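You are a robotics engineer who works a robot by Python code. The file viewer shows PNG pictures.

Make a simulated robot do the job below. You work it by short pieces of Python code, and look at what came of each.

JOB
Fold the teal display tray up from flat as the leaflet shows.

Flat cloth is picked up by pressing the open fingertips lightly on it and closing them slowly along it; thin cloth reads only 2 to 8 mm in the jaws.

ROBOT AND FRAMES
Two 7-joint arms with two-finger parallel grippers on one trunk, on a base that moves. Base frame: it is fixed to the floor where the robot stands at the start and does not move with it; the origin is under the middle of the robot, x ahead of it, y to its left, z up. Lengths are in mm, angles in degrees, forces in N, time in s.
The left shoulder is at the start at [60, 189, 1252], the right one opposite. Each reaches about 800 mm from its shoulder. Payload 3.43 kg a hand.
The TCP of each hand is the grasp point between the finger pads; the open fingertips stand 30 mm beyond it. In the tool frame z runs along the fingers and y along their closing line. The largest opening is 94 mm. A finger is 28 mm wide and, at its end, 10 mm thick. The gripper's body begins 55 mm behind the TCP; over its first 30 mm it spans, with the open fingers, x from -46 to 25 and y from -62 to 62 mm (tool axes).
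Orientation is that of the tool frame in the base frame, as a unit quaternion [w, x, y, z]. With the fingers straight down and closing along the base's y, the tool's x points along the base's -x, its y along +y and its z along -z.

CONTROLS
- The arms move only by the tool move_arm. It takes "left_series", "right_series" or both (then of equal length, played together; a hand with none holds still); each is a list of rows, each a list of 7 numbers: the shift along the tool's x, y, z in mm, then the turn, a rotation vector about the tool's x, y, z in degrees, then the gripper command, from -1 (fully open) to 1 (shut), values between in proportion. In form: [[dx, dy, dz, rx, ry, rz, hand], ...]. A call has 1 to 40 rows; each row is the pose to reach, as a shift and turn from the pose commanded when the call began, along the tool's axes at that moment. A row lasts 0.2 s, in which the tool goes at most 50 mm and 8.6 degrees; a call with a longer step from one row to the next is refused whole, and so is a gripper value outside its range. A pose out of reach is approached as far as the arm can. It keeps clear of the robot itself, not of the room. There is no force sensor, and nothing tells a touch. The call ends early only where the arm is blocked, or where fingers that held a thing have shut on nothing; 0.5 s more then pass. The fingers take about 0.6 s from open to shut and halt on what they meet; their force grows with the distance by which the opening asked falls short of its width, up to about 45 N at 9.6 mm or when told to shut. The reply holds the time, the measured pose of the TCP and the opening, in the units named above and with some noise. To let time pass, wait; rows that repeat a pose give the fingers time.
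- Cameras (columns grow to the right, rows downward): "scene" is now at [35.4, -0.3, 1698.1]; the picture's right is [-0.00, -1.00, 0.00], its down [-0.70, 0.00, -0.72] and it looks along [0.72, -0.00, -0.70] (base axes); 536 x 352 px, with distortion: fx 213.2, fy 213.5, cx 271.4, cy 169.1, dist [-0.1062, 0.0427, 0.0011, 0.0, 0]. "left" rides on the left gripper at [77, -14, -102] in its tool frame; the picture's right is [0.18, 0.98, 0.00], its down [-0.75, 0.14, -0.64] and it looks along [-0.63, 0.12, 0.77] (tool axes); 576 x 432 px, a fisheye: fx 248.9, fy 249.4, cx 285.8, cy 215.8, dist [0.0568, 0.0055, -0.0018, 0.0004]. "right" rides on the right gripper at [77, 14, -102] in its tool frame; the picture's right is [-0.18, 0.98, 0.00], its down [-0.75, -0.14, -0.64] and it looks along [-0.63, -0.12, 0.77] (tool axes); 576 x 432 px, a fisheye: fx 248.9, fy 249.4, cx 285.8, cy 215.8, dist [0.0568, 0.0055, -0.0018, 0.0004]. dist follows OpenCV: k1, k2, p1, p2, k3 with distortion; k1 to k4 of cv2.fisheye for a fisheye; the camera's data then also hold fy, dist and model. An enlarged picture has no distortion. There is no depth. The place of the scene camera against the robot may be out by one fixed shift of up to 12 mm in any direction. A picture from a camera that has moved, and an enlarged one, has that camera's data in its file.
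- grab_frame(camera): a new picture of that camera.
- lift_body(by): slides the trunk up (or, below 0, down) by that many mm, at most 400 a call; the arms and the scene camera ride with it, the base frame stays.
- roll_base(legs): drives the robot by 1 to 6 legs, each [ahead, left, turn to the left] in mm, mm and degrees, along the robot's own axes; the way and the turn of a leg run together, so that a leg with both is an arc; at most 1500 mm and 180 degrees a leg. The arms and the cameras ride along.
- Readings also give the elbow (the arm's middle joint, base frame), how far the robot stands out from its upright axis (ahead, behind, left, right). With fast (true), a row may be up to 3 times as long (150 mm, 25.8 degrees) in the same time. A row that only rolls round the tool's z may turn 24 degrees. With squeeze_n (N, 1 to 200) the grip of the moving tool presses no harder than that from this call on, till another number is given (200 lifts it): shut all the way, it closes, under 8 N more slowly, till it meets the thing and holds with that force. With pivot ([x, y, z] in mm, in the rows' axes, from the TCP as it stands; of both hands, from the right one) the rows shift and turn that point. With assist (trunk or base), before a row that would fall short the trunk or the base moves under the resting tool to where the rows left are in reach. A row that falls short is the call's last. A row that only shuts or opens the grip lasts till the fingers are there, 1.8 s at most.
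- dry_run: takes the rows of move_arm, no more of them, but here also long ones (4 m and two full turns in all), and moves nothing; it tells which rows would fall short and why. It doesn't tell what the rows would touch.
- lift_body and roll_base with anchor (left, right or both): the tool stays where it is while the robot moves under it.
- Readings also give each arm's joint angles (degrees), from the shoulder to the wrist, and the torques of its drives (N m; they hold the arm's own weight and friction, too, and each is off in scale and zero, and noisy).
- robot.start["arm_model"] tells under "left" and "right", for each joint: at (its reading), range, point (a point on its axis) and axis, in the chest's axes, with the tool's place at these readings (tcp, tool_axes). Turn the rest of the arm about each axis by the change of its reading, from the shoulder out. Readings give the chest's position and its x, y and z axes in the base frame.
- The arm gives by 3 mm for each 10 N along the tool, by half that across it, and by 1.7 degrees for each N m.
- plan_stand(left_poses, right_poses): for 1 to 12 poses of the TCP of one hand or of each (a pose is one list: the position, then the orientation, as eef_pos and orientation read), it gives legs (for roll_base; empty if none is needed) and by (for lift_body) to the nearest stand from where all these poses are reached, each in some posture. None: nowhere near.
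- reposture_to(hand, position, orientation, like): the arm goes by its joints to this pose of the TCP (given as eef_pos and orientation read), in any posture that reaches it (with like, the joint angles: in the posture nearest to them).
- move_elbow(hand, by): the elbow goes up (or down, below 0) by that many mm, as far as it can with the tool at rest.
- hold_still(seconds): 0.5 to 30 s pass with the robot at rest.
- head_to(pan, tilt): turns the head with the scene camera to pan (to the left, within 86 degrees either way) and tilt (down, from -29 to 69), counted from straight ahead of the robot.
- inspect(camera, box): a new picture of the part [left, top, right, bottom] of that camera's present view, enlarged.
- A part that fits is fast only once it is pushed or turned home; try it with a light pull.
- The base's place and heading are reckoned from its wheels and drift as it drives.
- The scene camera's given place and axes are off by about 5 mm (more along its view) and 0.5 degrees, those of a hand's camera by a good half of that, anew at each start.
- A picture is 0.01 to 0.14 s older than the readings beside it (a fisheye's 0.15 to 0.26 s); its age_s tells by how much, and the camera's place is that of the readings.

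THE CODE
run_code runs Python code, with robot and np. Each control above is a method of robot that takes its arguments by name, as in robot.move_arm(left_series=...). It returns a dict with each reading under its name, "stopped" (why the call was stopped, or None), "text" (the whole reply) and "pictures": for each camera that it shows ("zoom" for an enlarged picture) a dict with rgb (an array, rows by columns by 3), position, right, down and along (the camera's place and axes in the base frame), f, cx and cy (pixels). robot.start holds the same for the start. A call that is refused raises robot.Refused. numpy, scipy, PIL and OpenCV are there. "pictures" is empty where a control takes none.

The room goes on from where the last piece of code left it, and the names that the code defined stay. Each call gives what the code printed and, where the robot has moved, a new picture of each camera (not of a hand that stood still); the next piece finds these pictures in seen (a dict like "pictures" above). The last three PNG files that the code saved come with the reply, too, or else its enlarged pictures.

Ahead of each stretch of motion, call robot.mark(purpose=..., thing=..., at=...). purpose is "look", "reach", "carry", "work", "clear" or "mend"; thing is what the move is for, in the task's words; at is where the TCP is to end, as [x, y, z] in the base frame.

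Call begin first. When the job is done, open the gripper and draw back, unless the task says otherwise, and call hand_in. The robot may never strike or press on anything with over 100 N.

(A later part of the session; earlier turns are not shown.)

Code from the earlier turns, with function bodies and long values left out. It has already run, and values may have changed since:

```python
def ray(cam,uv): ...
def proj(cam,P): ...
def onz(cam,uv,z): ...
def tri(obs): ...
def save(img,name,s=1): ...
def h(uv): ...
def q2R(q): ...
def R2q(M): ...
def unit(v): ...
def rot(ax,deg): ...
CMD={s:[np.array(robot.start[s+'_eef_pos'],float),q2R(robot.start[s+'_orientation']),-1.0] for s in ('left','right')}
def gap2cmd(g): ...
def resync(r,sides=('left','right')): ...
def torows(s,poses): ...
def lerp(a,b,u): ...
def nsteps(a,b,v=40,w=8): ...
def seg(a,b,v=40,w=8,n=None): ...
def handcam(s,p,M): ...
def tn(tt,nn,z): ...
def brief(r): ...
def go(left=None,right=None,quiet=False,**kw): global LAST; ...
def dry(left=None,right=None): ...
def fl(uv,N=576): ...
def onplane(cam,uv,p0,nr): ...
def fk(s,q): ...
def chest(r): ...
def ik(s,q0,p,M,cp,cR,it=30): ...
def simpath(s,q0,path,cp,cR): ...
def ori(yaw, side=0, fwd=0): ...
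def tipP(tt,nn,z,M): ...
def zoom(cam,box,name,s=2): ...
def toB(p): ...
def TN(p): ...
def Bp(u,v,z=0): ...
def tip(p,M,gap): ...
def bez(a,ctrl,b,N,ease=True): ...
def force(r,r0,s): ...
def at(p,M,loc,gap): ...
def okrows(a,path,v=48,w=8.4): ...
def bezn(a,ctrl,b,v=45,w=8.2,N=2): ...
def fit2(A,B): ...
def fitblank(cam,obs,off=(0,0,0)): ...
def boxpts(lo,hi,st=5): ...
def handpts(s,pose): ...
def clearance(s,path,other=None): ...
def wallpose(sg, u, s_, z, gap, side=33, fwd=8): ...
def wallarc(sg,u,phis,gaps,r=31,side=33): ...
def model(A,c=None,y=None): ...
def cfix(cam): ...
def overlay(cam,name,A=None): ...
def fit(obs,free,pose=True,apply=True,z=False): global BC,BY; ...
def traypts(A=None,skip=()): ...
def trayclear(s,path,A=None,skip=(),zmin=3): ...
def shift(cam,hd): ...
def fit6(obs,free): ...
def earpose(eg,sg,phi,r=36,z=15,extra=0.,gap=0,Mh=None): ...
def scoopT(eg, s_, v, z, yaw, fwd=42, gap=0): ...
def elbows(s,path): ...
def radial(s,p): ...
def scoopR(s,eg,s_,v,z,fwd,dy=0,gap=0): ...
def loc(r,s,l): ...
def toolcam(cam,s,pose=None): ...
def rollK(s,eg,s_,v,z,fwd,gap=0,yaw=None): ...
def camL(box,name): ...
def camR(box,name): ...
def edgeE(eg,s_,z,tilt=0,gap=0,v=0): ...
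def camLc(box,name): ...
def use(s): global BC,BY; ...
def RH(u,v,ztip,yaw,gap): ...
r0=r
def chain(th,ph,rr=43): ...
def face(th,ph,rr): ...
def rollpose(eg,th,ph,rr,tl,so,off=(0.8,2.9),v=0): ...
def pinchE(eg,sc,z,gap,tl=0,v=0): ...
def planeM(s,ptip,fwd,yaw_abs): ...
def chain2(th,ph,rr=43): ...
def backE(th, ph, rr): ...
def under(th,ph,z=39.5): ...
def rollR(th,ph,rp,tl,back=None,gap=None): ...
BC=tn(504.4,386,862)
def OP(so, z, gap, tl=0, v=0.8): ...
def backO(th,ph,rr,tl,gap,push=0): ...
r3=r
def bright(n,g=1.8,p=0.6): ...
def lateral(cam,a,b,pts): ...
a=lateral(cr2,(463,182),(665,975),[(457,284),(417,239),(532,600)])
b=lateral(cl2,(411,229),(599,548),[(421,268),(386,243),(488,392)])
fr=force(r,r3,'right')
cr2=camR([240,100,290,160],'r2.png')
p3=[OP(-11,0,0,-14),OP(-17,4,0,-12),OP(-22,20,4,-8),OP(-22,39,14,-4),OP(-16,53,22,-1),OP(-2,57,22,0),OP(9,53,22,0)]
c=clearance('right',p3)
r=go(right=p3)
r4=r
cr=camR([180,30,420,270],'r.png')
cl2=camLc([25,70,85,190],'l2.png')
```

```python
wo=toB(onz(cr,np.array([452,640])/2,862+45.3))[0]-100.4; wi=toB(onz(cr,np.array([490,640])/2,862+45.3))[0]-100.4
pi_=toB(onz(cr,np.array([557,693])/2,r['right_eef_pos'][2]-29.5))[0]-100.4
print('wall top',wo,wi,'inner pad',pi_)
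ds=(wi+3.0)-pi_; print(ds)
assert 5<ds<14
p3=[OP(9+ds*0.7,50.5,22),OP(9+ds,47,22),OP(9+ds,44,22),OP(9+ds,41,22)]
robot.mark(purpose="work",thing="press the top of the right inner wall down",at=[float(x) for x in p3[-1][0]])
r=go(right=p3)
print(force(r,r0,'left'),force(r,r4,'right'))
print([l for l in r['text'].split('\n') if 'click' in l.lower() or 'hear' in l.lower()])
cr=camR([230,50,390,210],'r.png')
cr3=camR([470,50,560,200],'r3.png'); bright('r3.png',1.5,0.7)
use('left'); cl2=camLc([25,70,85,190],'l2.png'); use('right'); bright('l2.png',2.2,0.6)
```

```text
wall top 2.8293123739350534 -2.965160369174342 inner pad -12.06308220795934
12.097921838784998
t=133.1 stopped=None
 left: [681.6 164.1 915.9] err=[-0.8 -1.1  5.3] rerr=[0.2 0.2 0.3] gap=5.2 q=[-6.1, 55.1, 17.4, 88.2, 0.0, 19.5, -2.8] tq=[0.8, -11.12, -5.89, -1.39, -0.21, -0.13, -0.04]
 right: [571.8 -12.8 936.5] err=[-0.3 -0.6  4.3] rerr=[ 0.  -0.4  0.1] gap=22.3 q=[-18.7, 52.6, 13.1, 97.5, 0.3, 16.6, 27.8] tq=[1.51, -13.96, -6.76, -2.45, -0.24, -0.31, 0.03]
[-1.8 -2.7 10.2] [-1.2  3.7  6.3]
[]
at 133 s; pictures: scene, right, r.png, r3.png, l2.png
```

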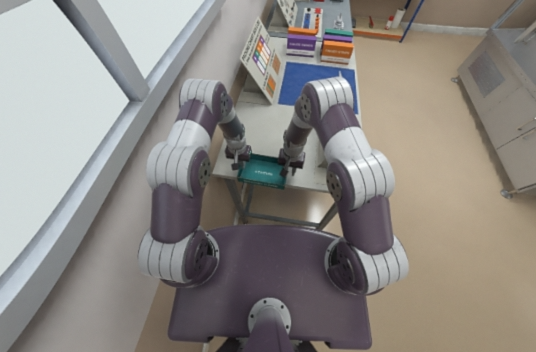

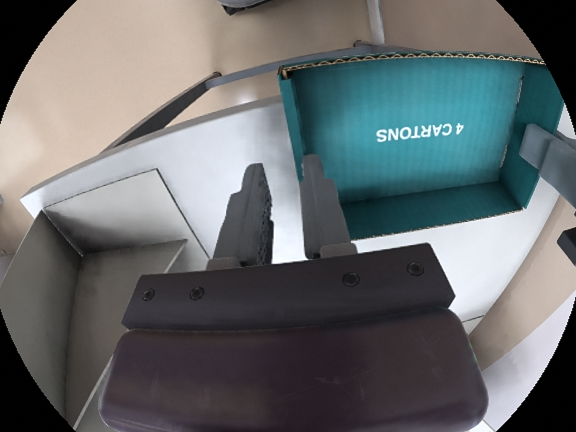

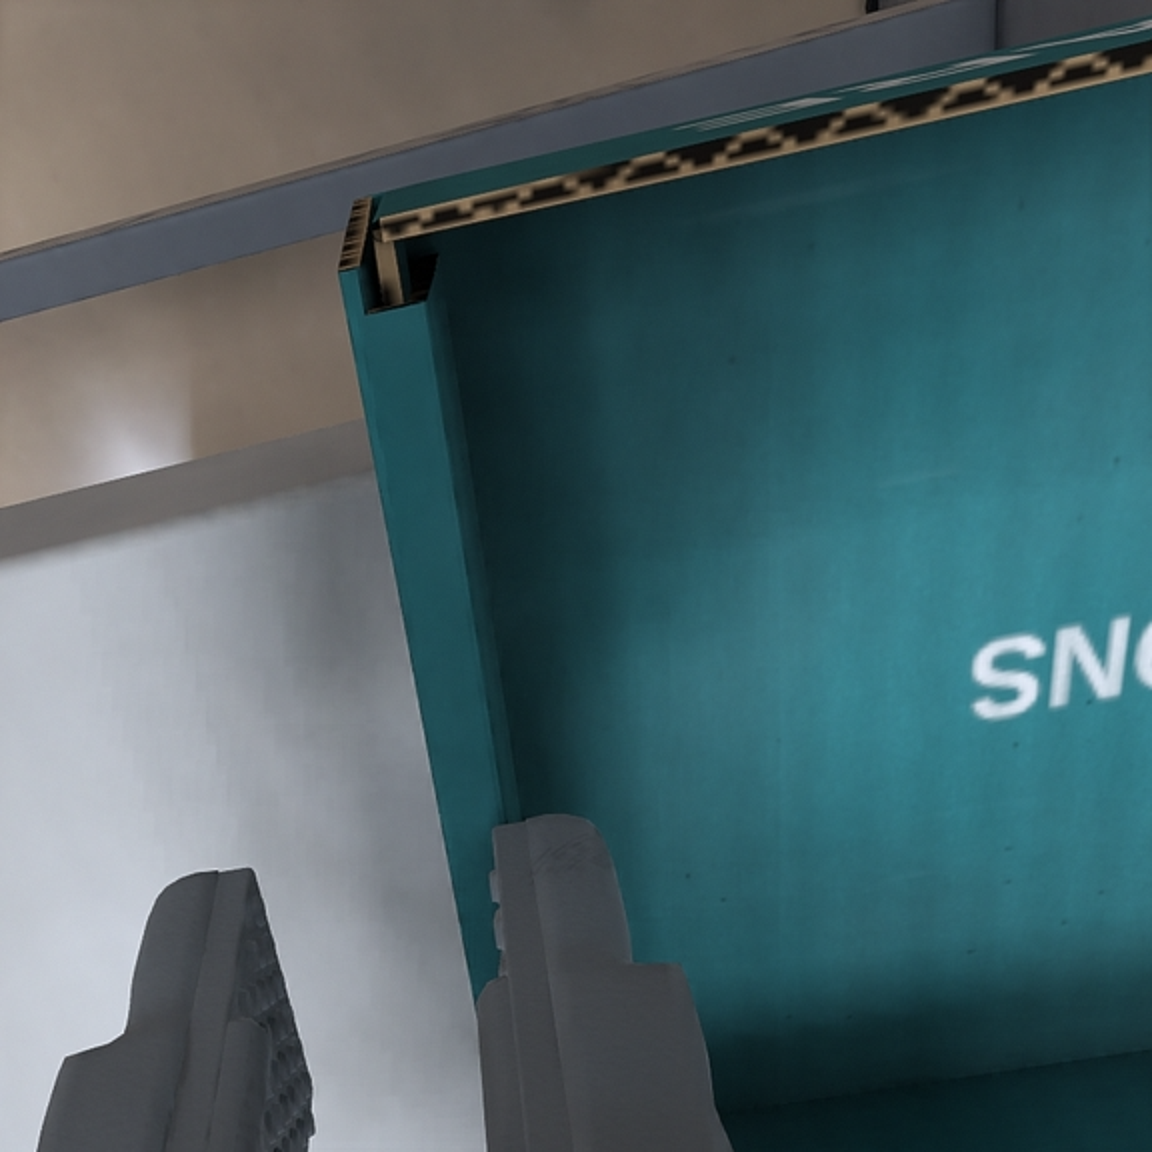

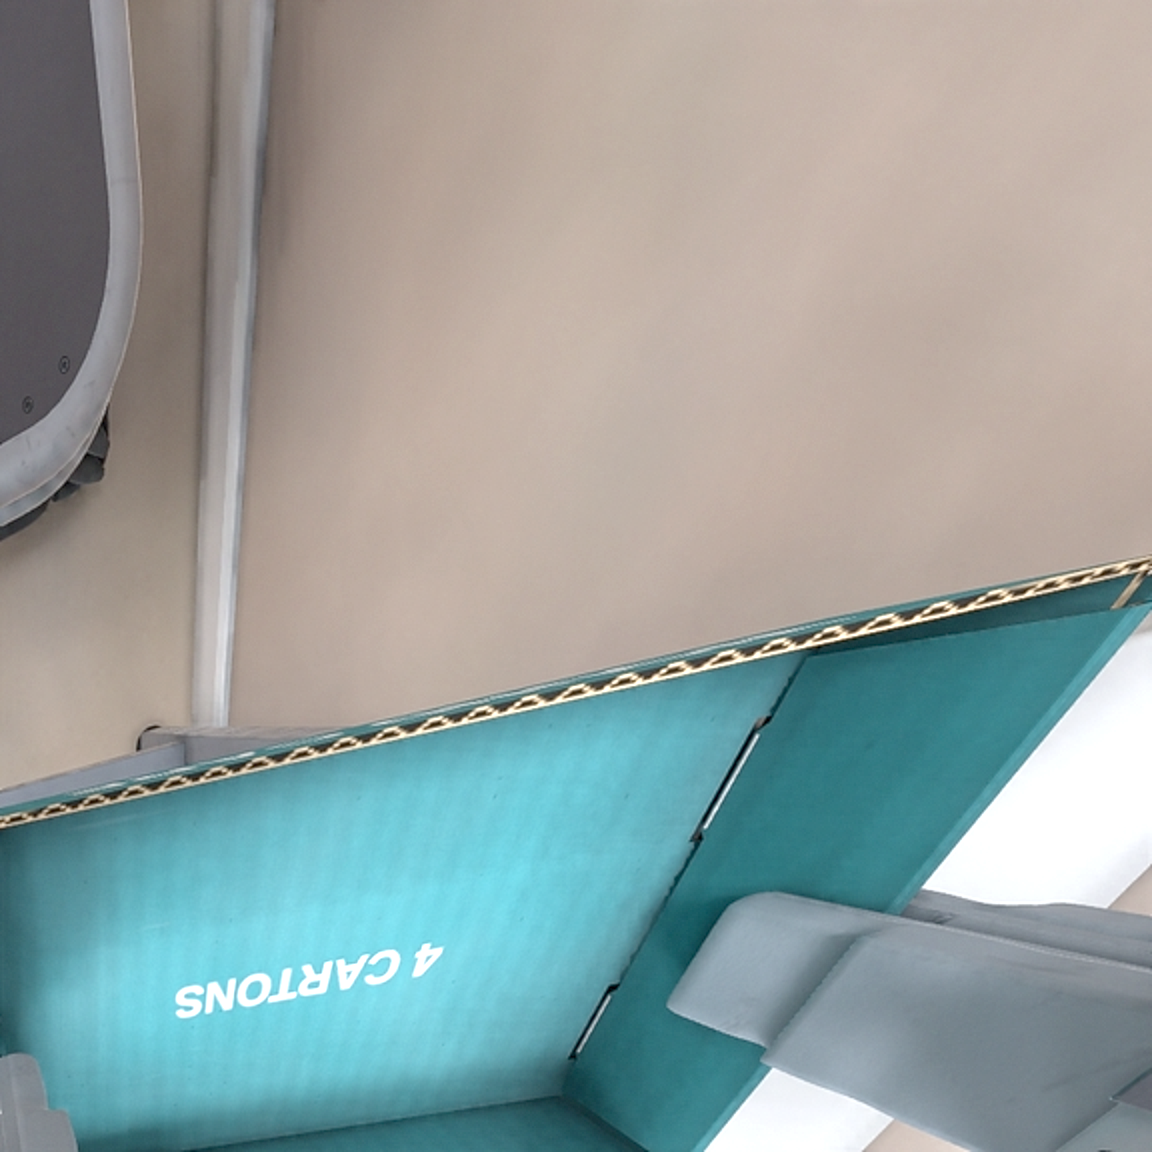

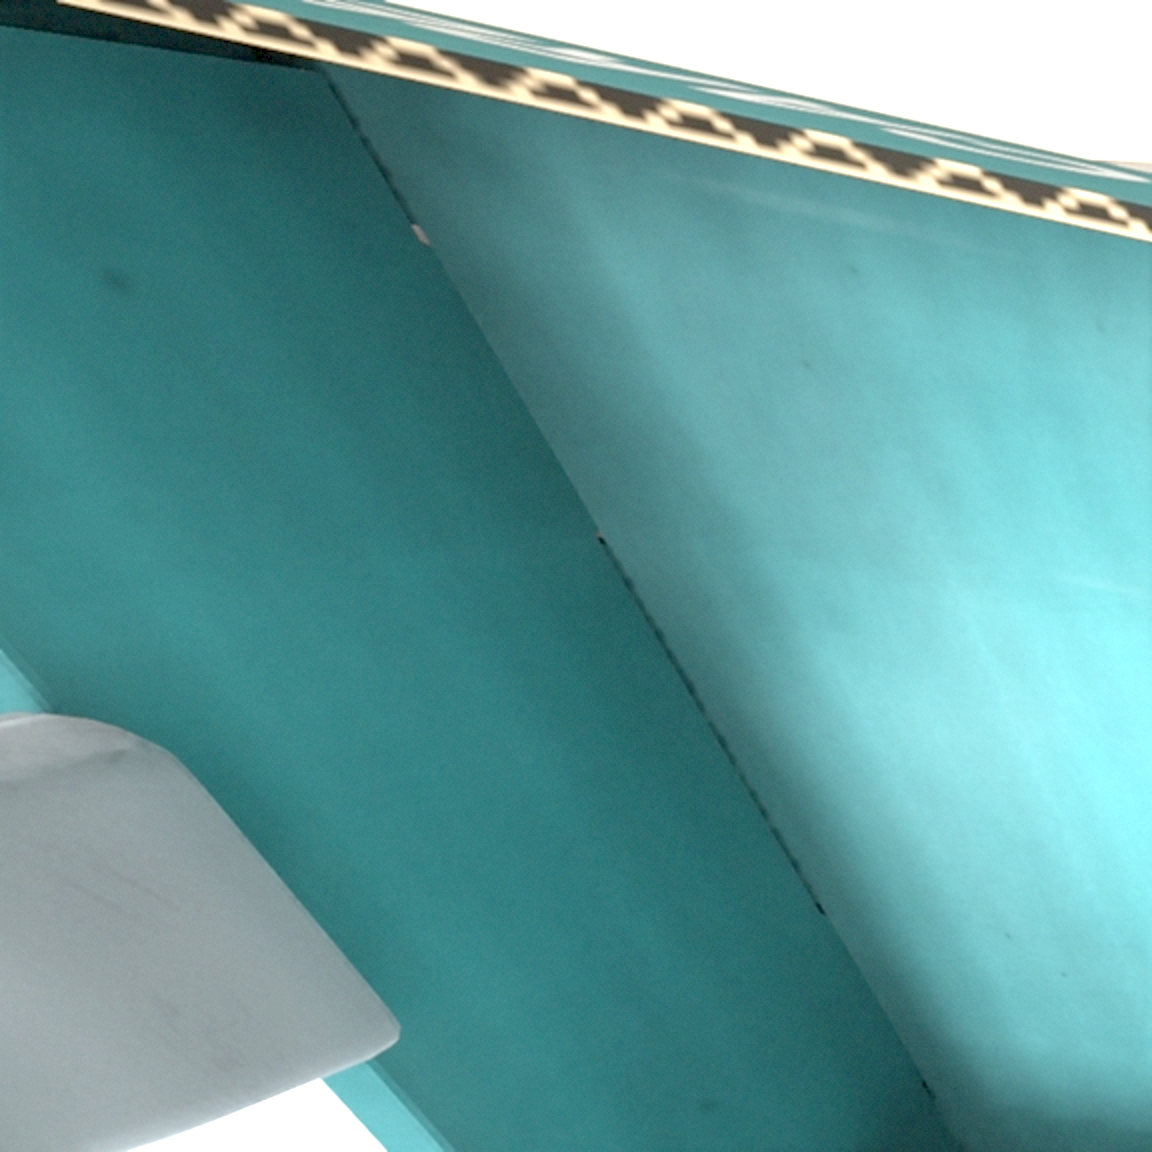

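```python
xl=CMD['left']; xr=CMD['right']
def sh(x,t,n,z,g=None): return [x[0]+tn(t,n,z),x[1],x[2] if g is None else gap2cmd(g)]
pl=[sh(xl,0,0,0),sh(xl,0,-0.5,3.3),sh(xl,10,-2,4),sh(xl,33,-6,4),sh(xl,60,-10,4),sh(xl,79,-13,4),sh(xl,85,-14,3)]
pr=[sh(xr,0,0,12),sh(xr,0,-3,35),sh(xr,-2,-8,58),sh(xr,-5,-13,74),sh(xr,-8,-17,82),sh(xr,-9,-19,85),sh(xr,-10,-20,86)]
print(dry(left=pl,right=pr)); clearance('left',pl,pr); c=clearance('right',pr,pl); print(elbows('left',pl))
```

```text
every row is in reach
left min clear hand/leaf/table/wall [106.6 287.2  21.1  86.2] [0 6 0 0] q_end [-7.9 69.8  7.4 66.4  0.  36.5 -1.2] ikerr 0.2
right min clear hand/leaf/table/wall [106.6  81.8  54.7 294.7] [0 6 0 0] q_end [-16.7  39.   11.  106.9   0.   23.1  26.3] ikerr 0.1
  q [-6.0, 56.0, 17.0, 87.0, 0.0, 19.0, -3.0] elbow [387.0, 481.0, 1360.0]
  q [-6.0, 56.0, 17.0, 88.0, 0.0, 19.0, -3.0] elbow [386.0, 480.0, 1362.0]
  q [-6.0, 57.0, 16.0, 86.0, 0.0, 21.0, -3.0] elbow [388.0, 479.0, 1359.0]
  q [-7.0, 60.0, 14.0, 80.0, 0.0, 26.0, -2.0] elbow [393.0, 476.0, 1348.0]
  q [-7.0, 65.0, 11.0, 74.0, 0.0, 31.0, -2.0] elbow [399.0, 473.0, 1333.0]
  q [-8.0, 68.0, 8.0, 68.0, 0.0, 35.0, -1.0] elbow [403.0, 472.0, 1321.0]
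  q [-8.0, 70.0, 7.0, 66.0, 0.0, 36.0, -1.0] elbow [405.0, 471.0, 1315.0]
None
at 133 s; pictures: scene
```

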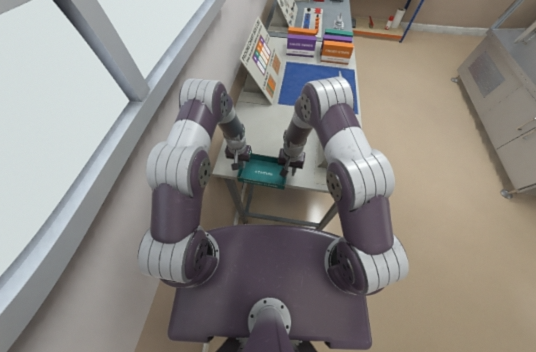

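```python
pl.append(sh(xl,85,-14,0.5)); pr.append(pr[-1])
robot.mark(purpose="carry",thing="the folded tray, back from the table's edge",at=[float(x) for x in pl[-1][0]])
r=go(left=pl,right=pr)
print(force(r,r0,'left'))
if r['stopped'] is None:
    p4=[sh(xl,85,-14,2,14),sh(xl,85,-14,8,22),sh(xl,85,-14,22,22),sh(xl,85,-13,32,22)]
    robot.mark(purpose="clear",thing="let go of the tray's left end wall",at=[float(x) for x in p4[-1][0]])
    r=go(left=p4); r5=r
cs=zoom('scene',[220,120,320,200],'s.png')
cl=camLc([180,20,420,260],'l.png')
cr=camR([330,130,500,280],'r.png')
```

```text
t=135.0 stopped=None
 left: [747.4 110.1 916.7] err=[-1.6 -0.4  5.6] rerr=[0.3 0.2 0.2] gap=5.2 q=[-8.1, 68.8, 8.0, 66.9, -0.1, 36.4, -0.8] tq=[-0.03, -14.73, -8.48, -3.37, -0.04, -0.34, 0.01]
 right: [ 553.8  -24.4 1019.1] err=[0.4 0.1 0.9] rerr=[-0.1 -0.3  0.1] gap=21.9 q=[-16.8, 38.0, 11.9, 107.3, -0.1, 22.5, 26.3] tq=[-0.08, -13.68, -7.72, -3.42, 0.0, 0.07, -0.06]
[-1.6  0.2  1.1]
t=136.7 stopped=None
 left: [748.2 111.9 944.4] err=[-1.3  0.5  1.8] rerr=[0.2 0.2 0.2] gap=22.4 q=[-7.9, 64.0, 8.3, 70.2, -0.1, 37.6, -0.9] tq=[-0.65, -17.6, -9.59, -3.48, 0.0, 0.0, 0.05]
 right: [ 553.5  -24.7 1018. ] err=[ 0.1 -0.2 -0.2] rerr=[-0.1 -0.2  0.1] gap=21.9 q=[-16.9, 38.0, 11.9, 107.3, -0.1, 22.4, 26.4] tq=[-0.06, -14.11, -7.47, -3.14, -0.05, 0.05, -0.06]
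at 137 s; pictures: scene, right, left, s.png, l.png, r.png
```

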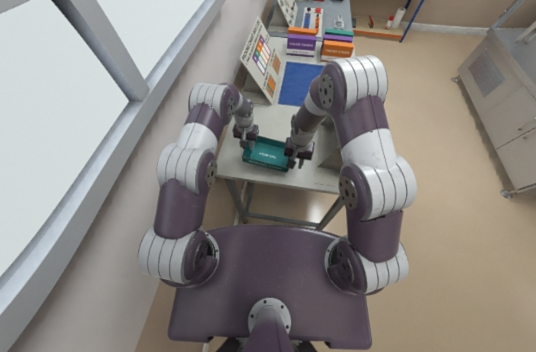

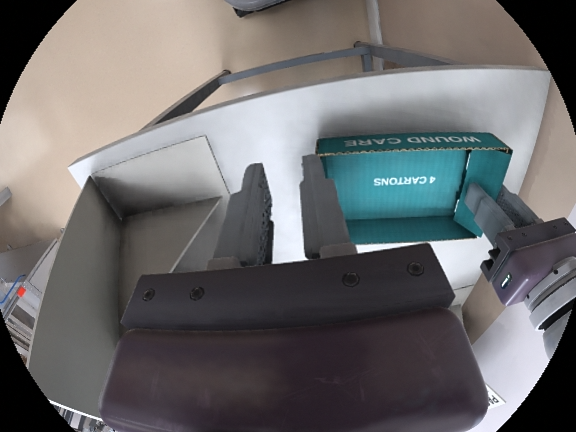

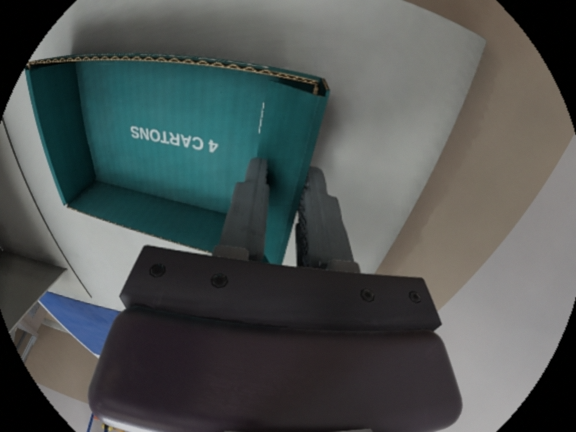

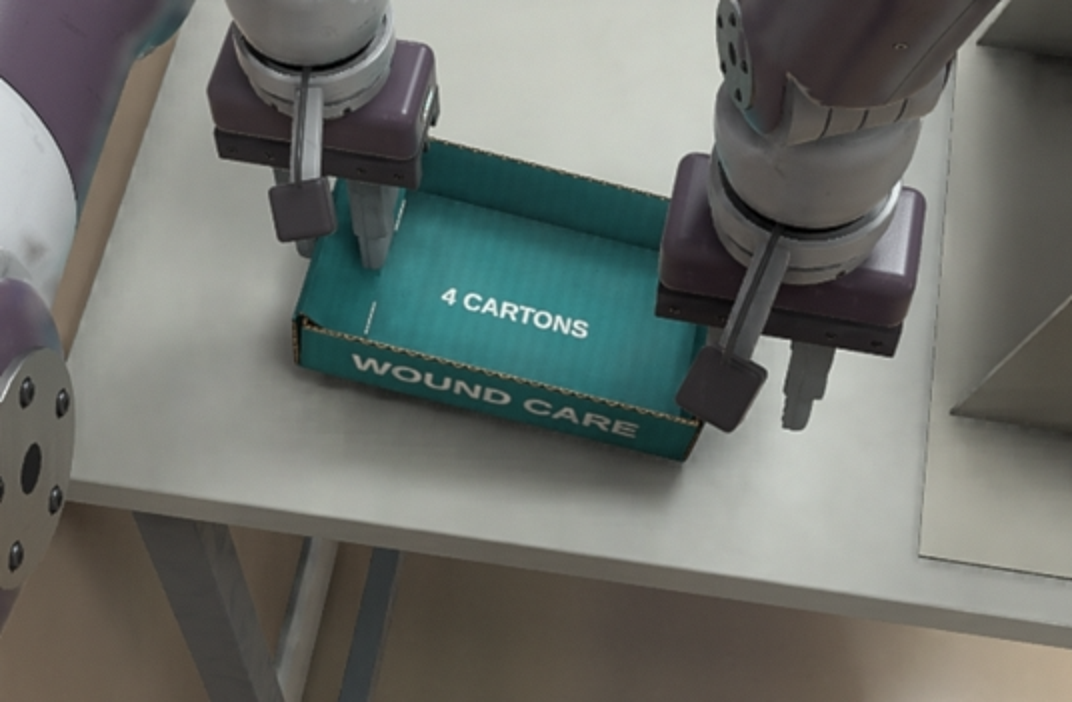

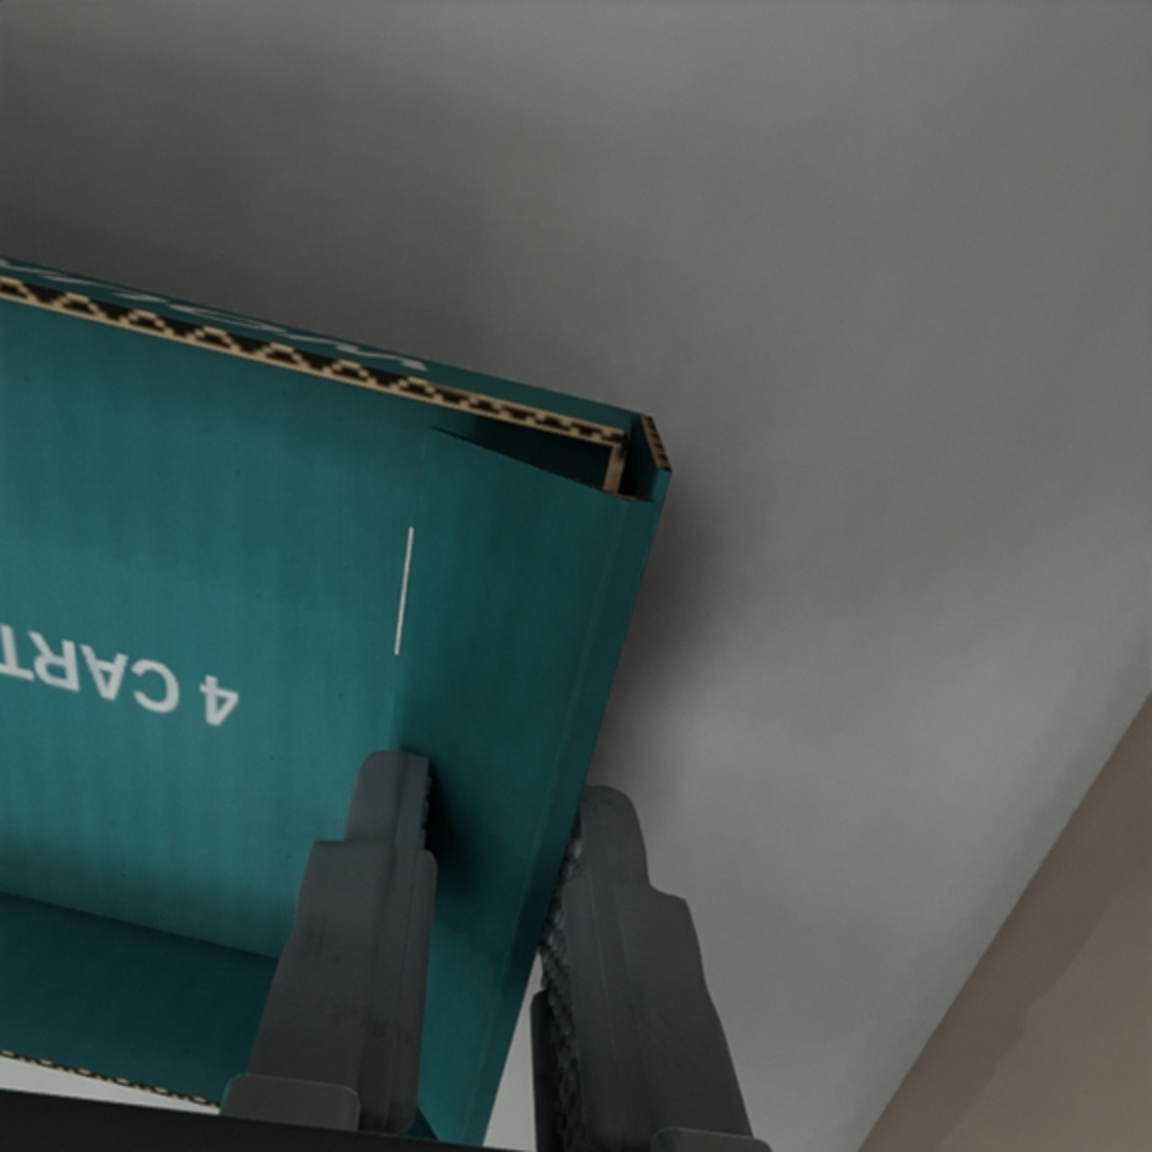

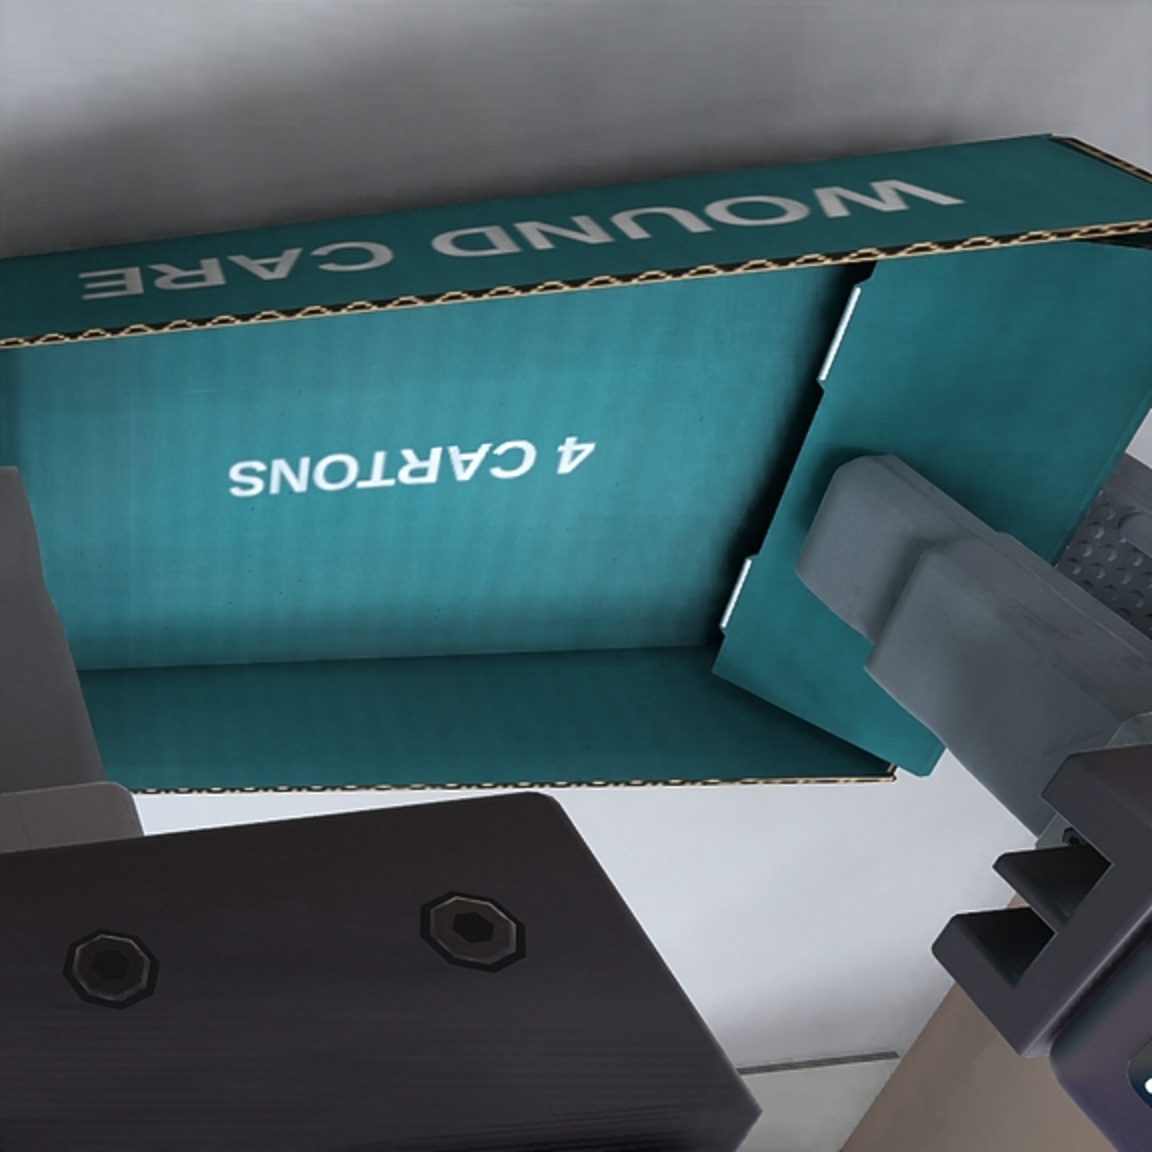

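```python
p4=[sh(xl,85,-13,21,22),sh(xl,85,-13,9,22),sh(xl,85,-11,4,16),sh(xl,85,-8.5,3.3,9),sh(xl,85,-7.5,3.3,0),sh(xl,85,-7.5,2.5,0)]
robot.mark(purpose="mend",thing="set the tray down and press the left inner wall out against the ears again",at=[float(x) for x in p4[-1][0]])
r=go(left=p4)
print(force(r,r5,'left'))
cs=zoom('scene',[220,120,320,200],'s.png')
cl=camLc([220,60,360,200],'l.png')
cr=camR([440,140,520,230],'r.png'); bright('r.png',1.5,0.7)
```

```text
t=139.0 stopped=None
 left: [751.2 116.  916.5] err=[-1.1 -0.2  3.4] rerr=[-0.   0.3  0.2] gap=5.2 q=[-7.2, 68.1, 8.7, 67.3, 0.1, 35.8, -1.7] tq=[-0.33, -15.73, -8.9, -3.23, -0.12, 0.04, 0.01]
 right: [ 553.3  -24.9 1017.9] err=[-0.1 -0.4 -0.3] rerr=[-0.1 -0.2  0.1] gap=21.9 q=[-16.9, 38.0, 11.9, 107.3, -0.1, 22.4, 26.3] tq=[-0.11, -13.98, -7.68, -3.0, 0.0, 0.09, -0.07]
[-0.4 -0.8  2.3]
at 139 s; pictures: scene, left, s.png, l.png, r.png
```

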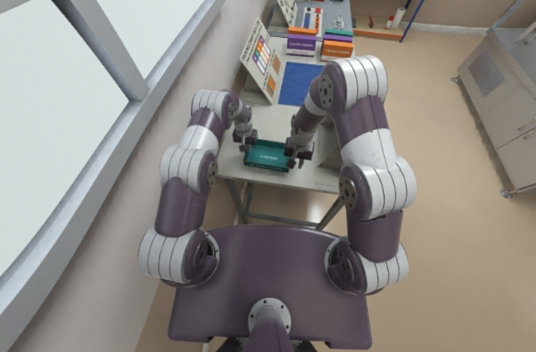

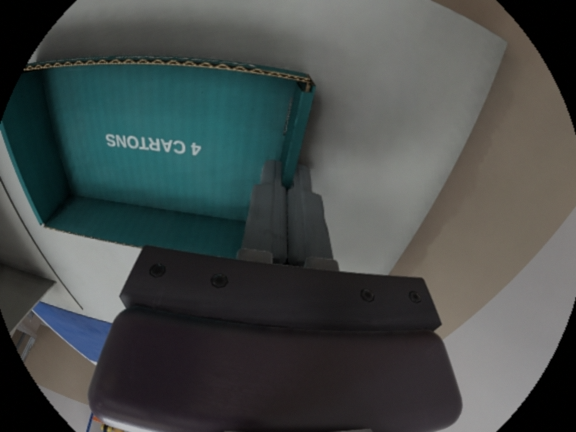

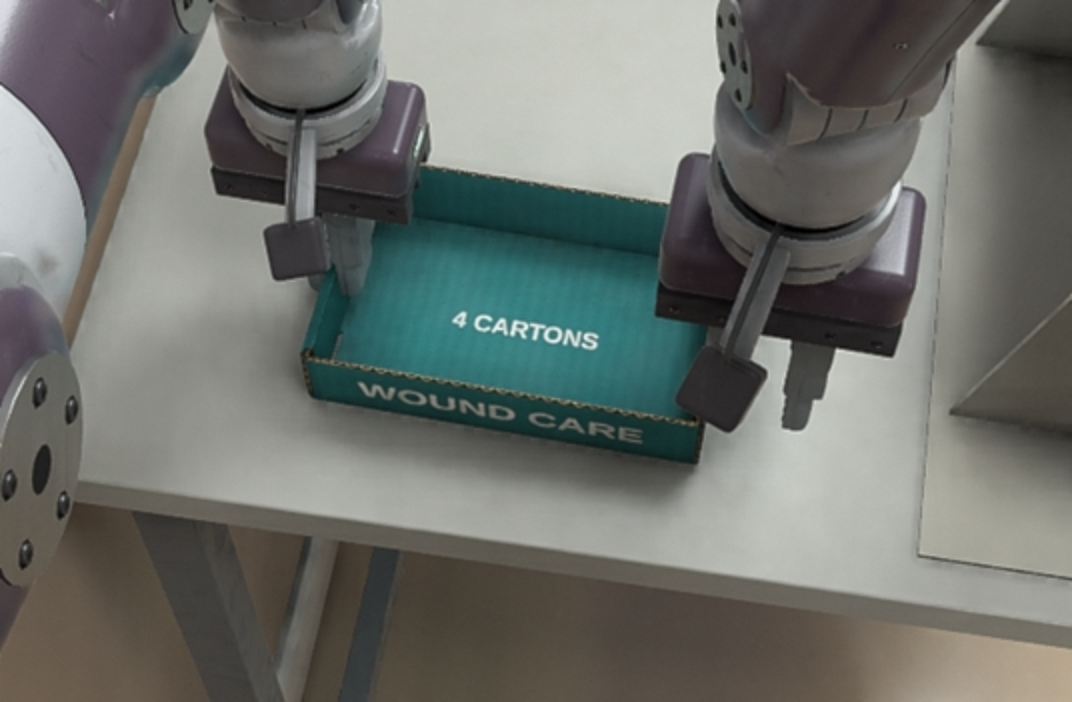

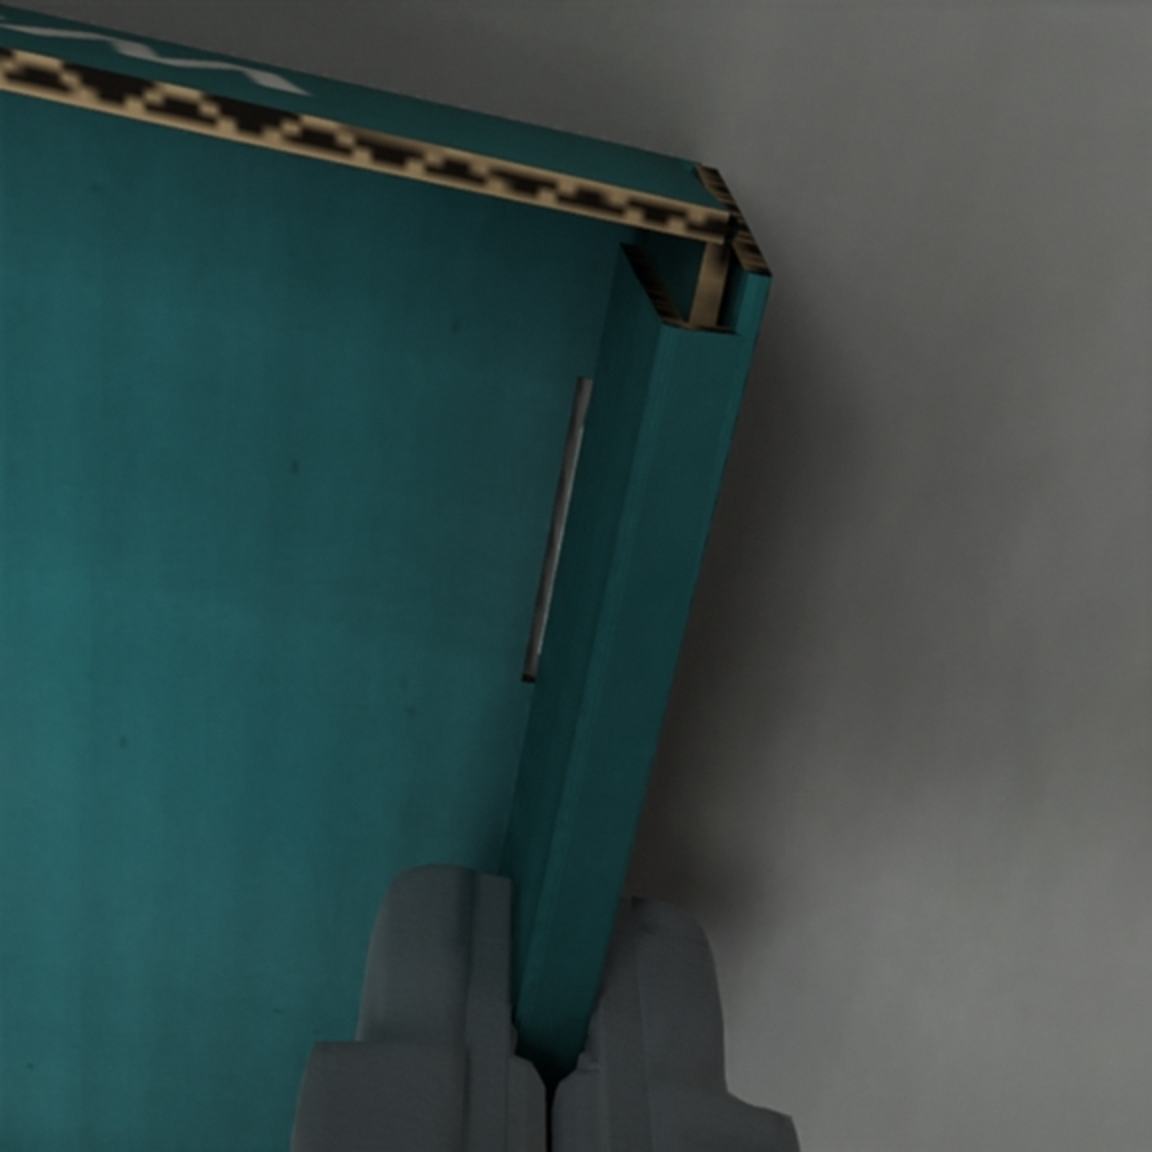

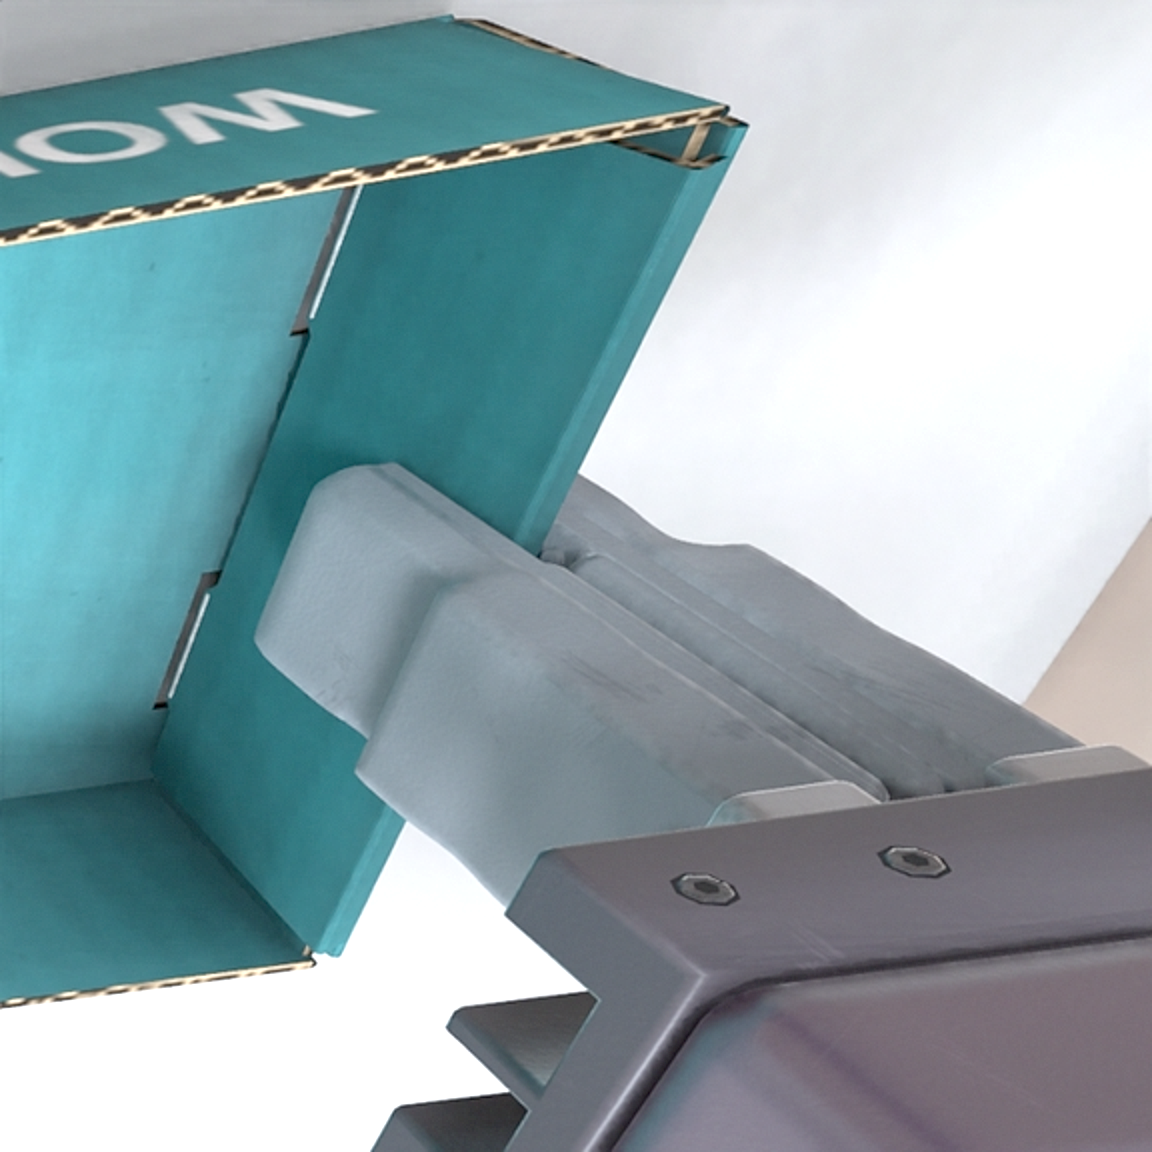

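```python
p4=[sh(xl,85,-7.5,2,0),sh(xl,85,-7.5,0.5,0),sh(xl,85,-7.5,-2,0),sh(xl,85,-7.5,-4.5,0)]
robot.mark(purpose="work",thing="press the top of the left inner wall down",at=[float(x) for x in p4[-1][0]])
r=go(left=p4,squeeze_n=8)
print(force(r,r5,'left'))
print([l for l in r['text'].split('\n') if 'click' in l.lower() or 'hear' in l.lower()])
cl=camLc([220,60,360,200],'l.png')
cr=camR([440,140,520,230],'r.png'); bright('r.png',1.5,0.7)
```

```text
t=140.4 stopped=None
 left: [750.9 116.1 914.5] err=[-1.4 -0.1  8.4] rerr=[-0.  -0.1  0.3] gap=5.8 q=[-7.3, 68.7, 8.7, 66.7, -0.2, 35.7, -1.4] tq=[-0.92, -10.0, -4.99, -1.45, 0.17, -0.4, 0.05]
 right: [ 553.2  -25.2 1017.4] err=[-0.2 -0.7 -0.8] rerr=[-0.1 -0.3  0.1] gap=21.9 q=[-16.8, 38.2, 11.8, 107.0, 0.0, 22.6, 26.3] tq=[0.06, -14.71, -7.52, -2.8, -0.07, 0.0, -0.05]
[-1.   1.9 15.7]
[]
at 140 s; pictures: scene, l.png, r.png
```

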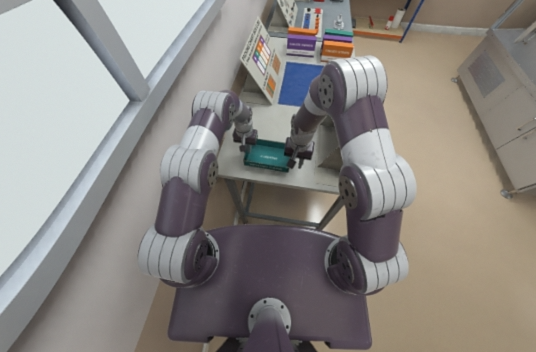

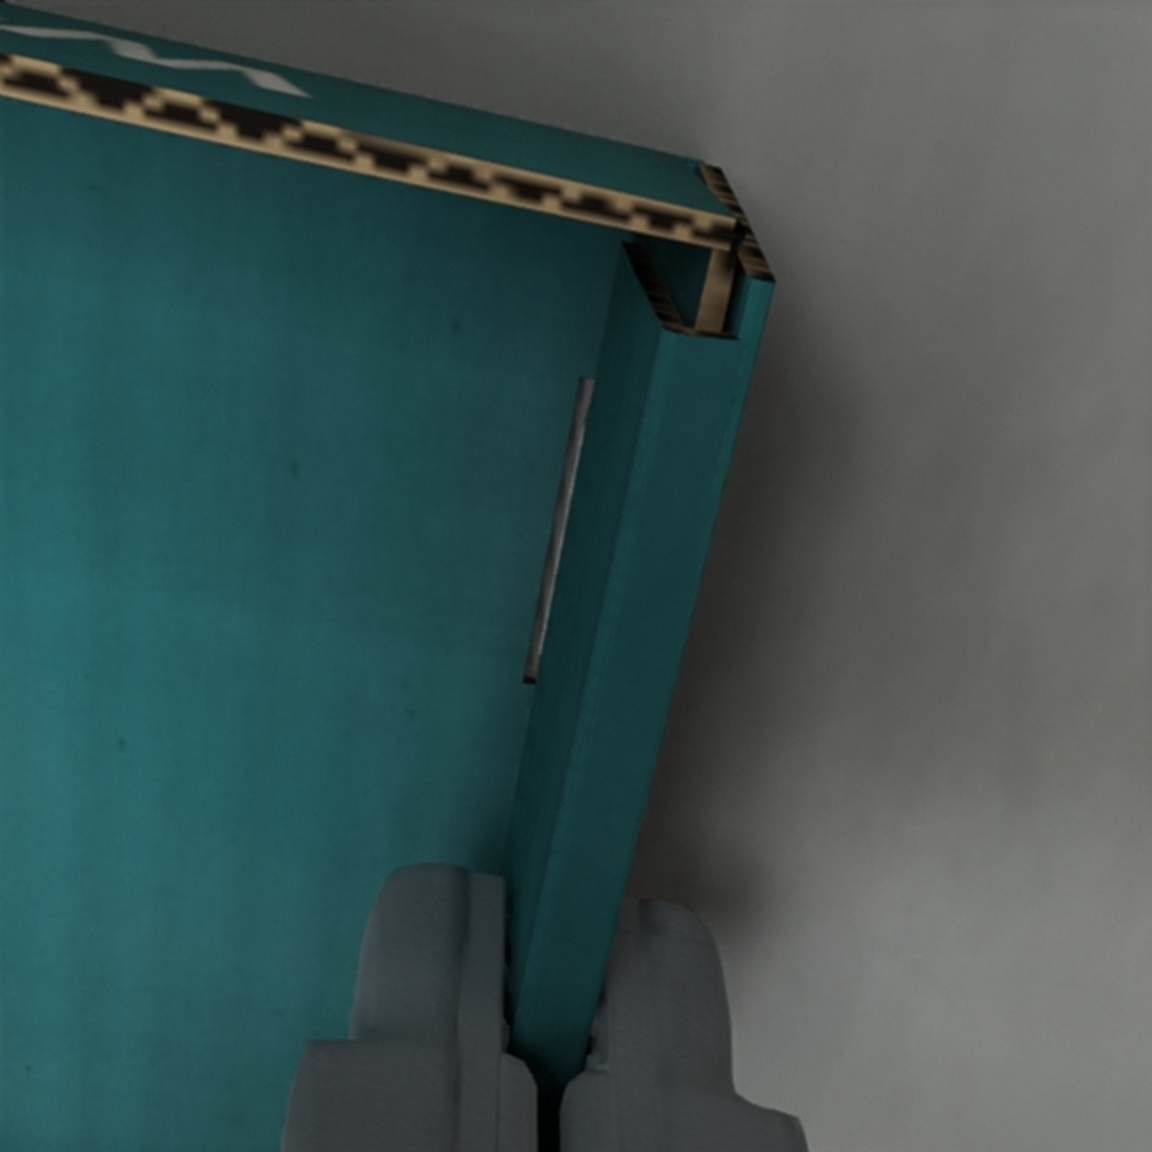

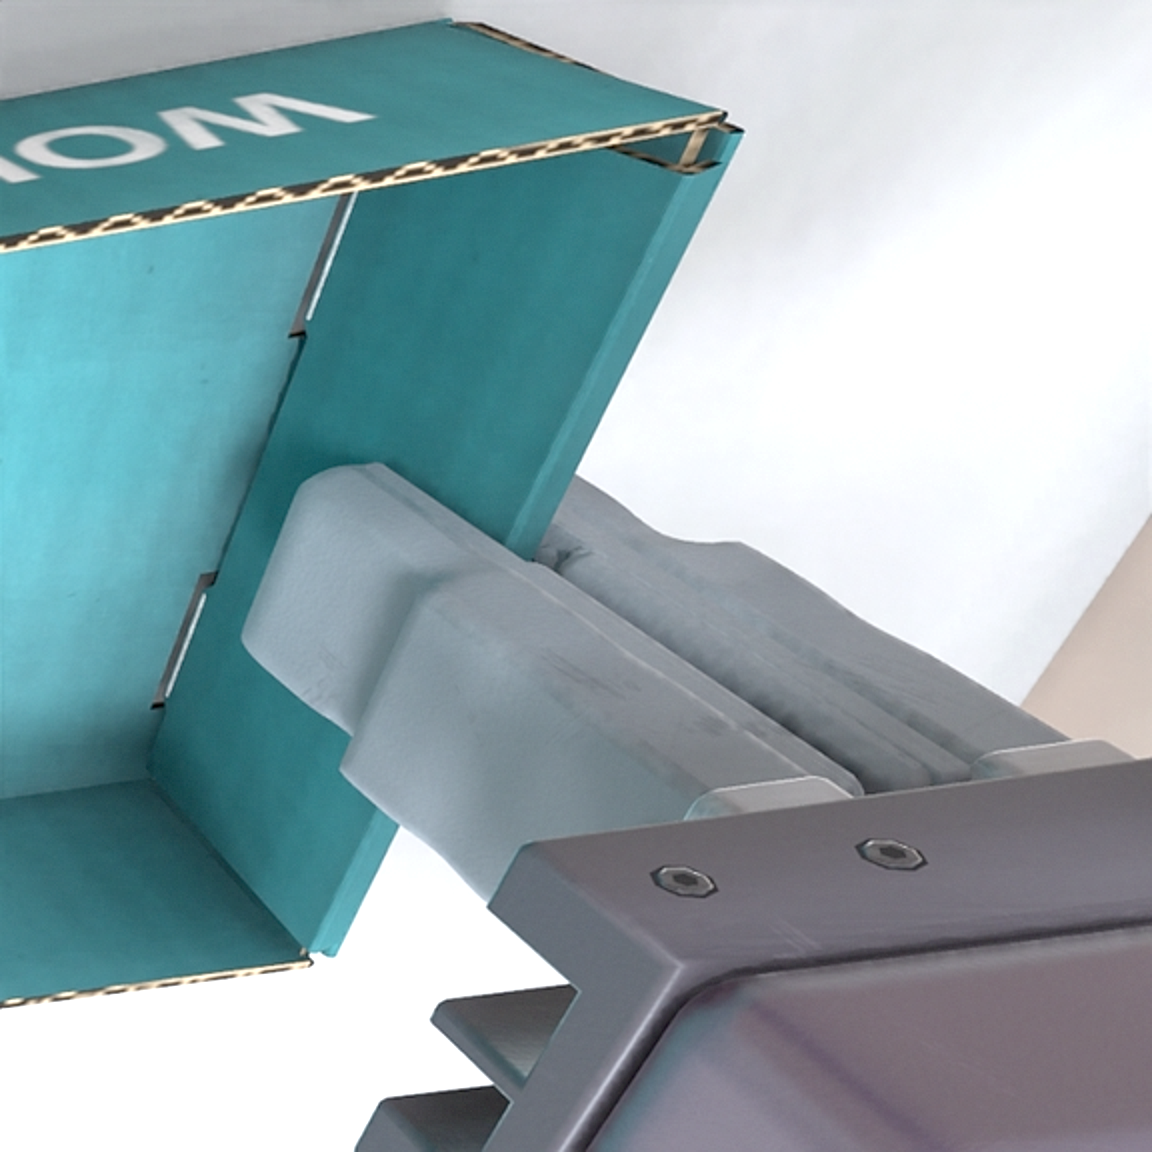

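```python
p4=[sh(xl,85,-6.0,-4.5,9),sh(xl,85,-4.3,-4.5,12),sh(xl,85,-3.3,-4.5,12)]
robot.mark(purpose="work",thing="press the top of the left inner wall down",at=[float(x) for x in p4[-1][0]])
r=go(left=p4)
print(force(r,r5,'left'))
print([l for l in r['text'].split('\n') if 'click' in l.lower() or 'hear' in l.lower()])
cl=camLc([220,60,360,200],'l.png')
cr=camR([440,140,520,230],'r.png'); bright('r.png',1.5,0.7)
```

```text
t=141.4 stopped=None
 left: [752.  120.2 908.5] err=[-2.4  0.4  2.4] rerr=[ 0.   0.1 -0.3] gap=10.2 q=[-6.8, 69.3, 8.8, 66.4, -0.1, 35.6, -2.3] tq=[-0.67, -17.9, -9.45, -3.43, 0.0, -0.09, 0.04]
 right: [ 554.5  -23.7 1019.1] err=[1.1 0.8 0.9] rerr=[-0.1 -0.2  0.1] gap=21.9 q=[-16.9, 38.0, 11.9, 107.3, -0.1, 22.5, 26.3] tq=[-0.01, -14.17, -7.52, -2.94, -0.06, 0.02, -0.07]
[-0.3  0.2  0.5]
[]
at 141 s; pictures: scene, left, l.png, r.png
```

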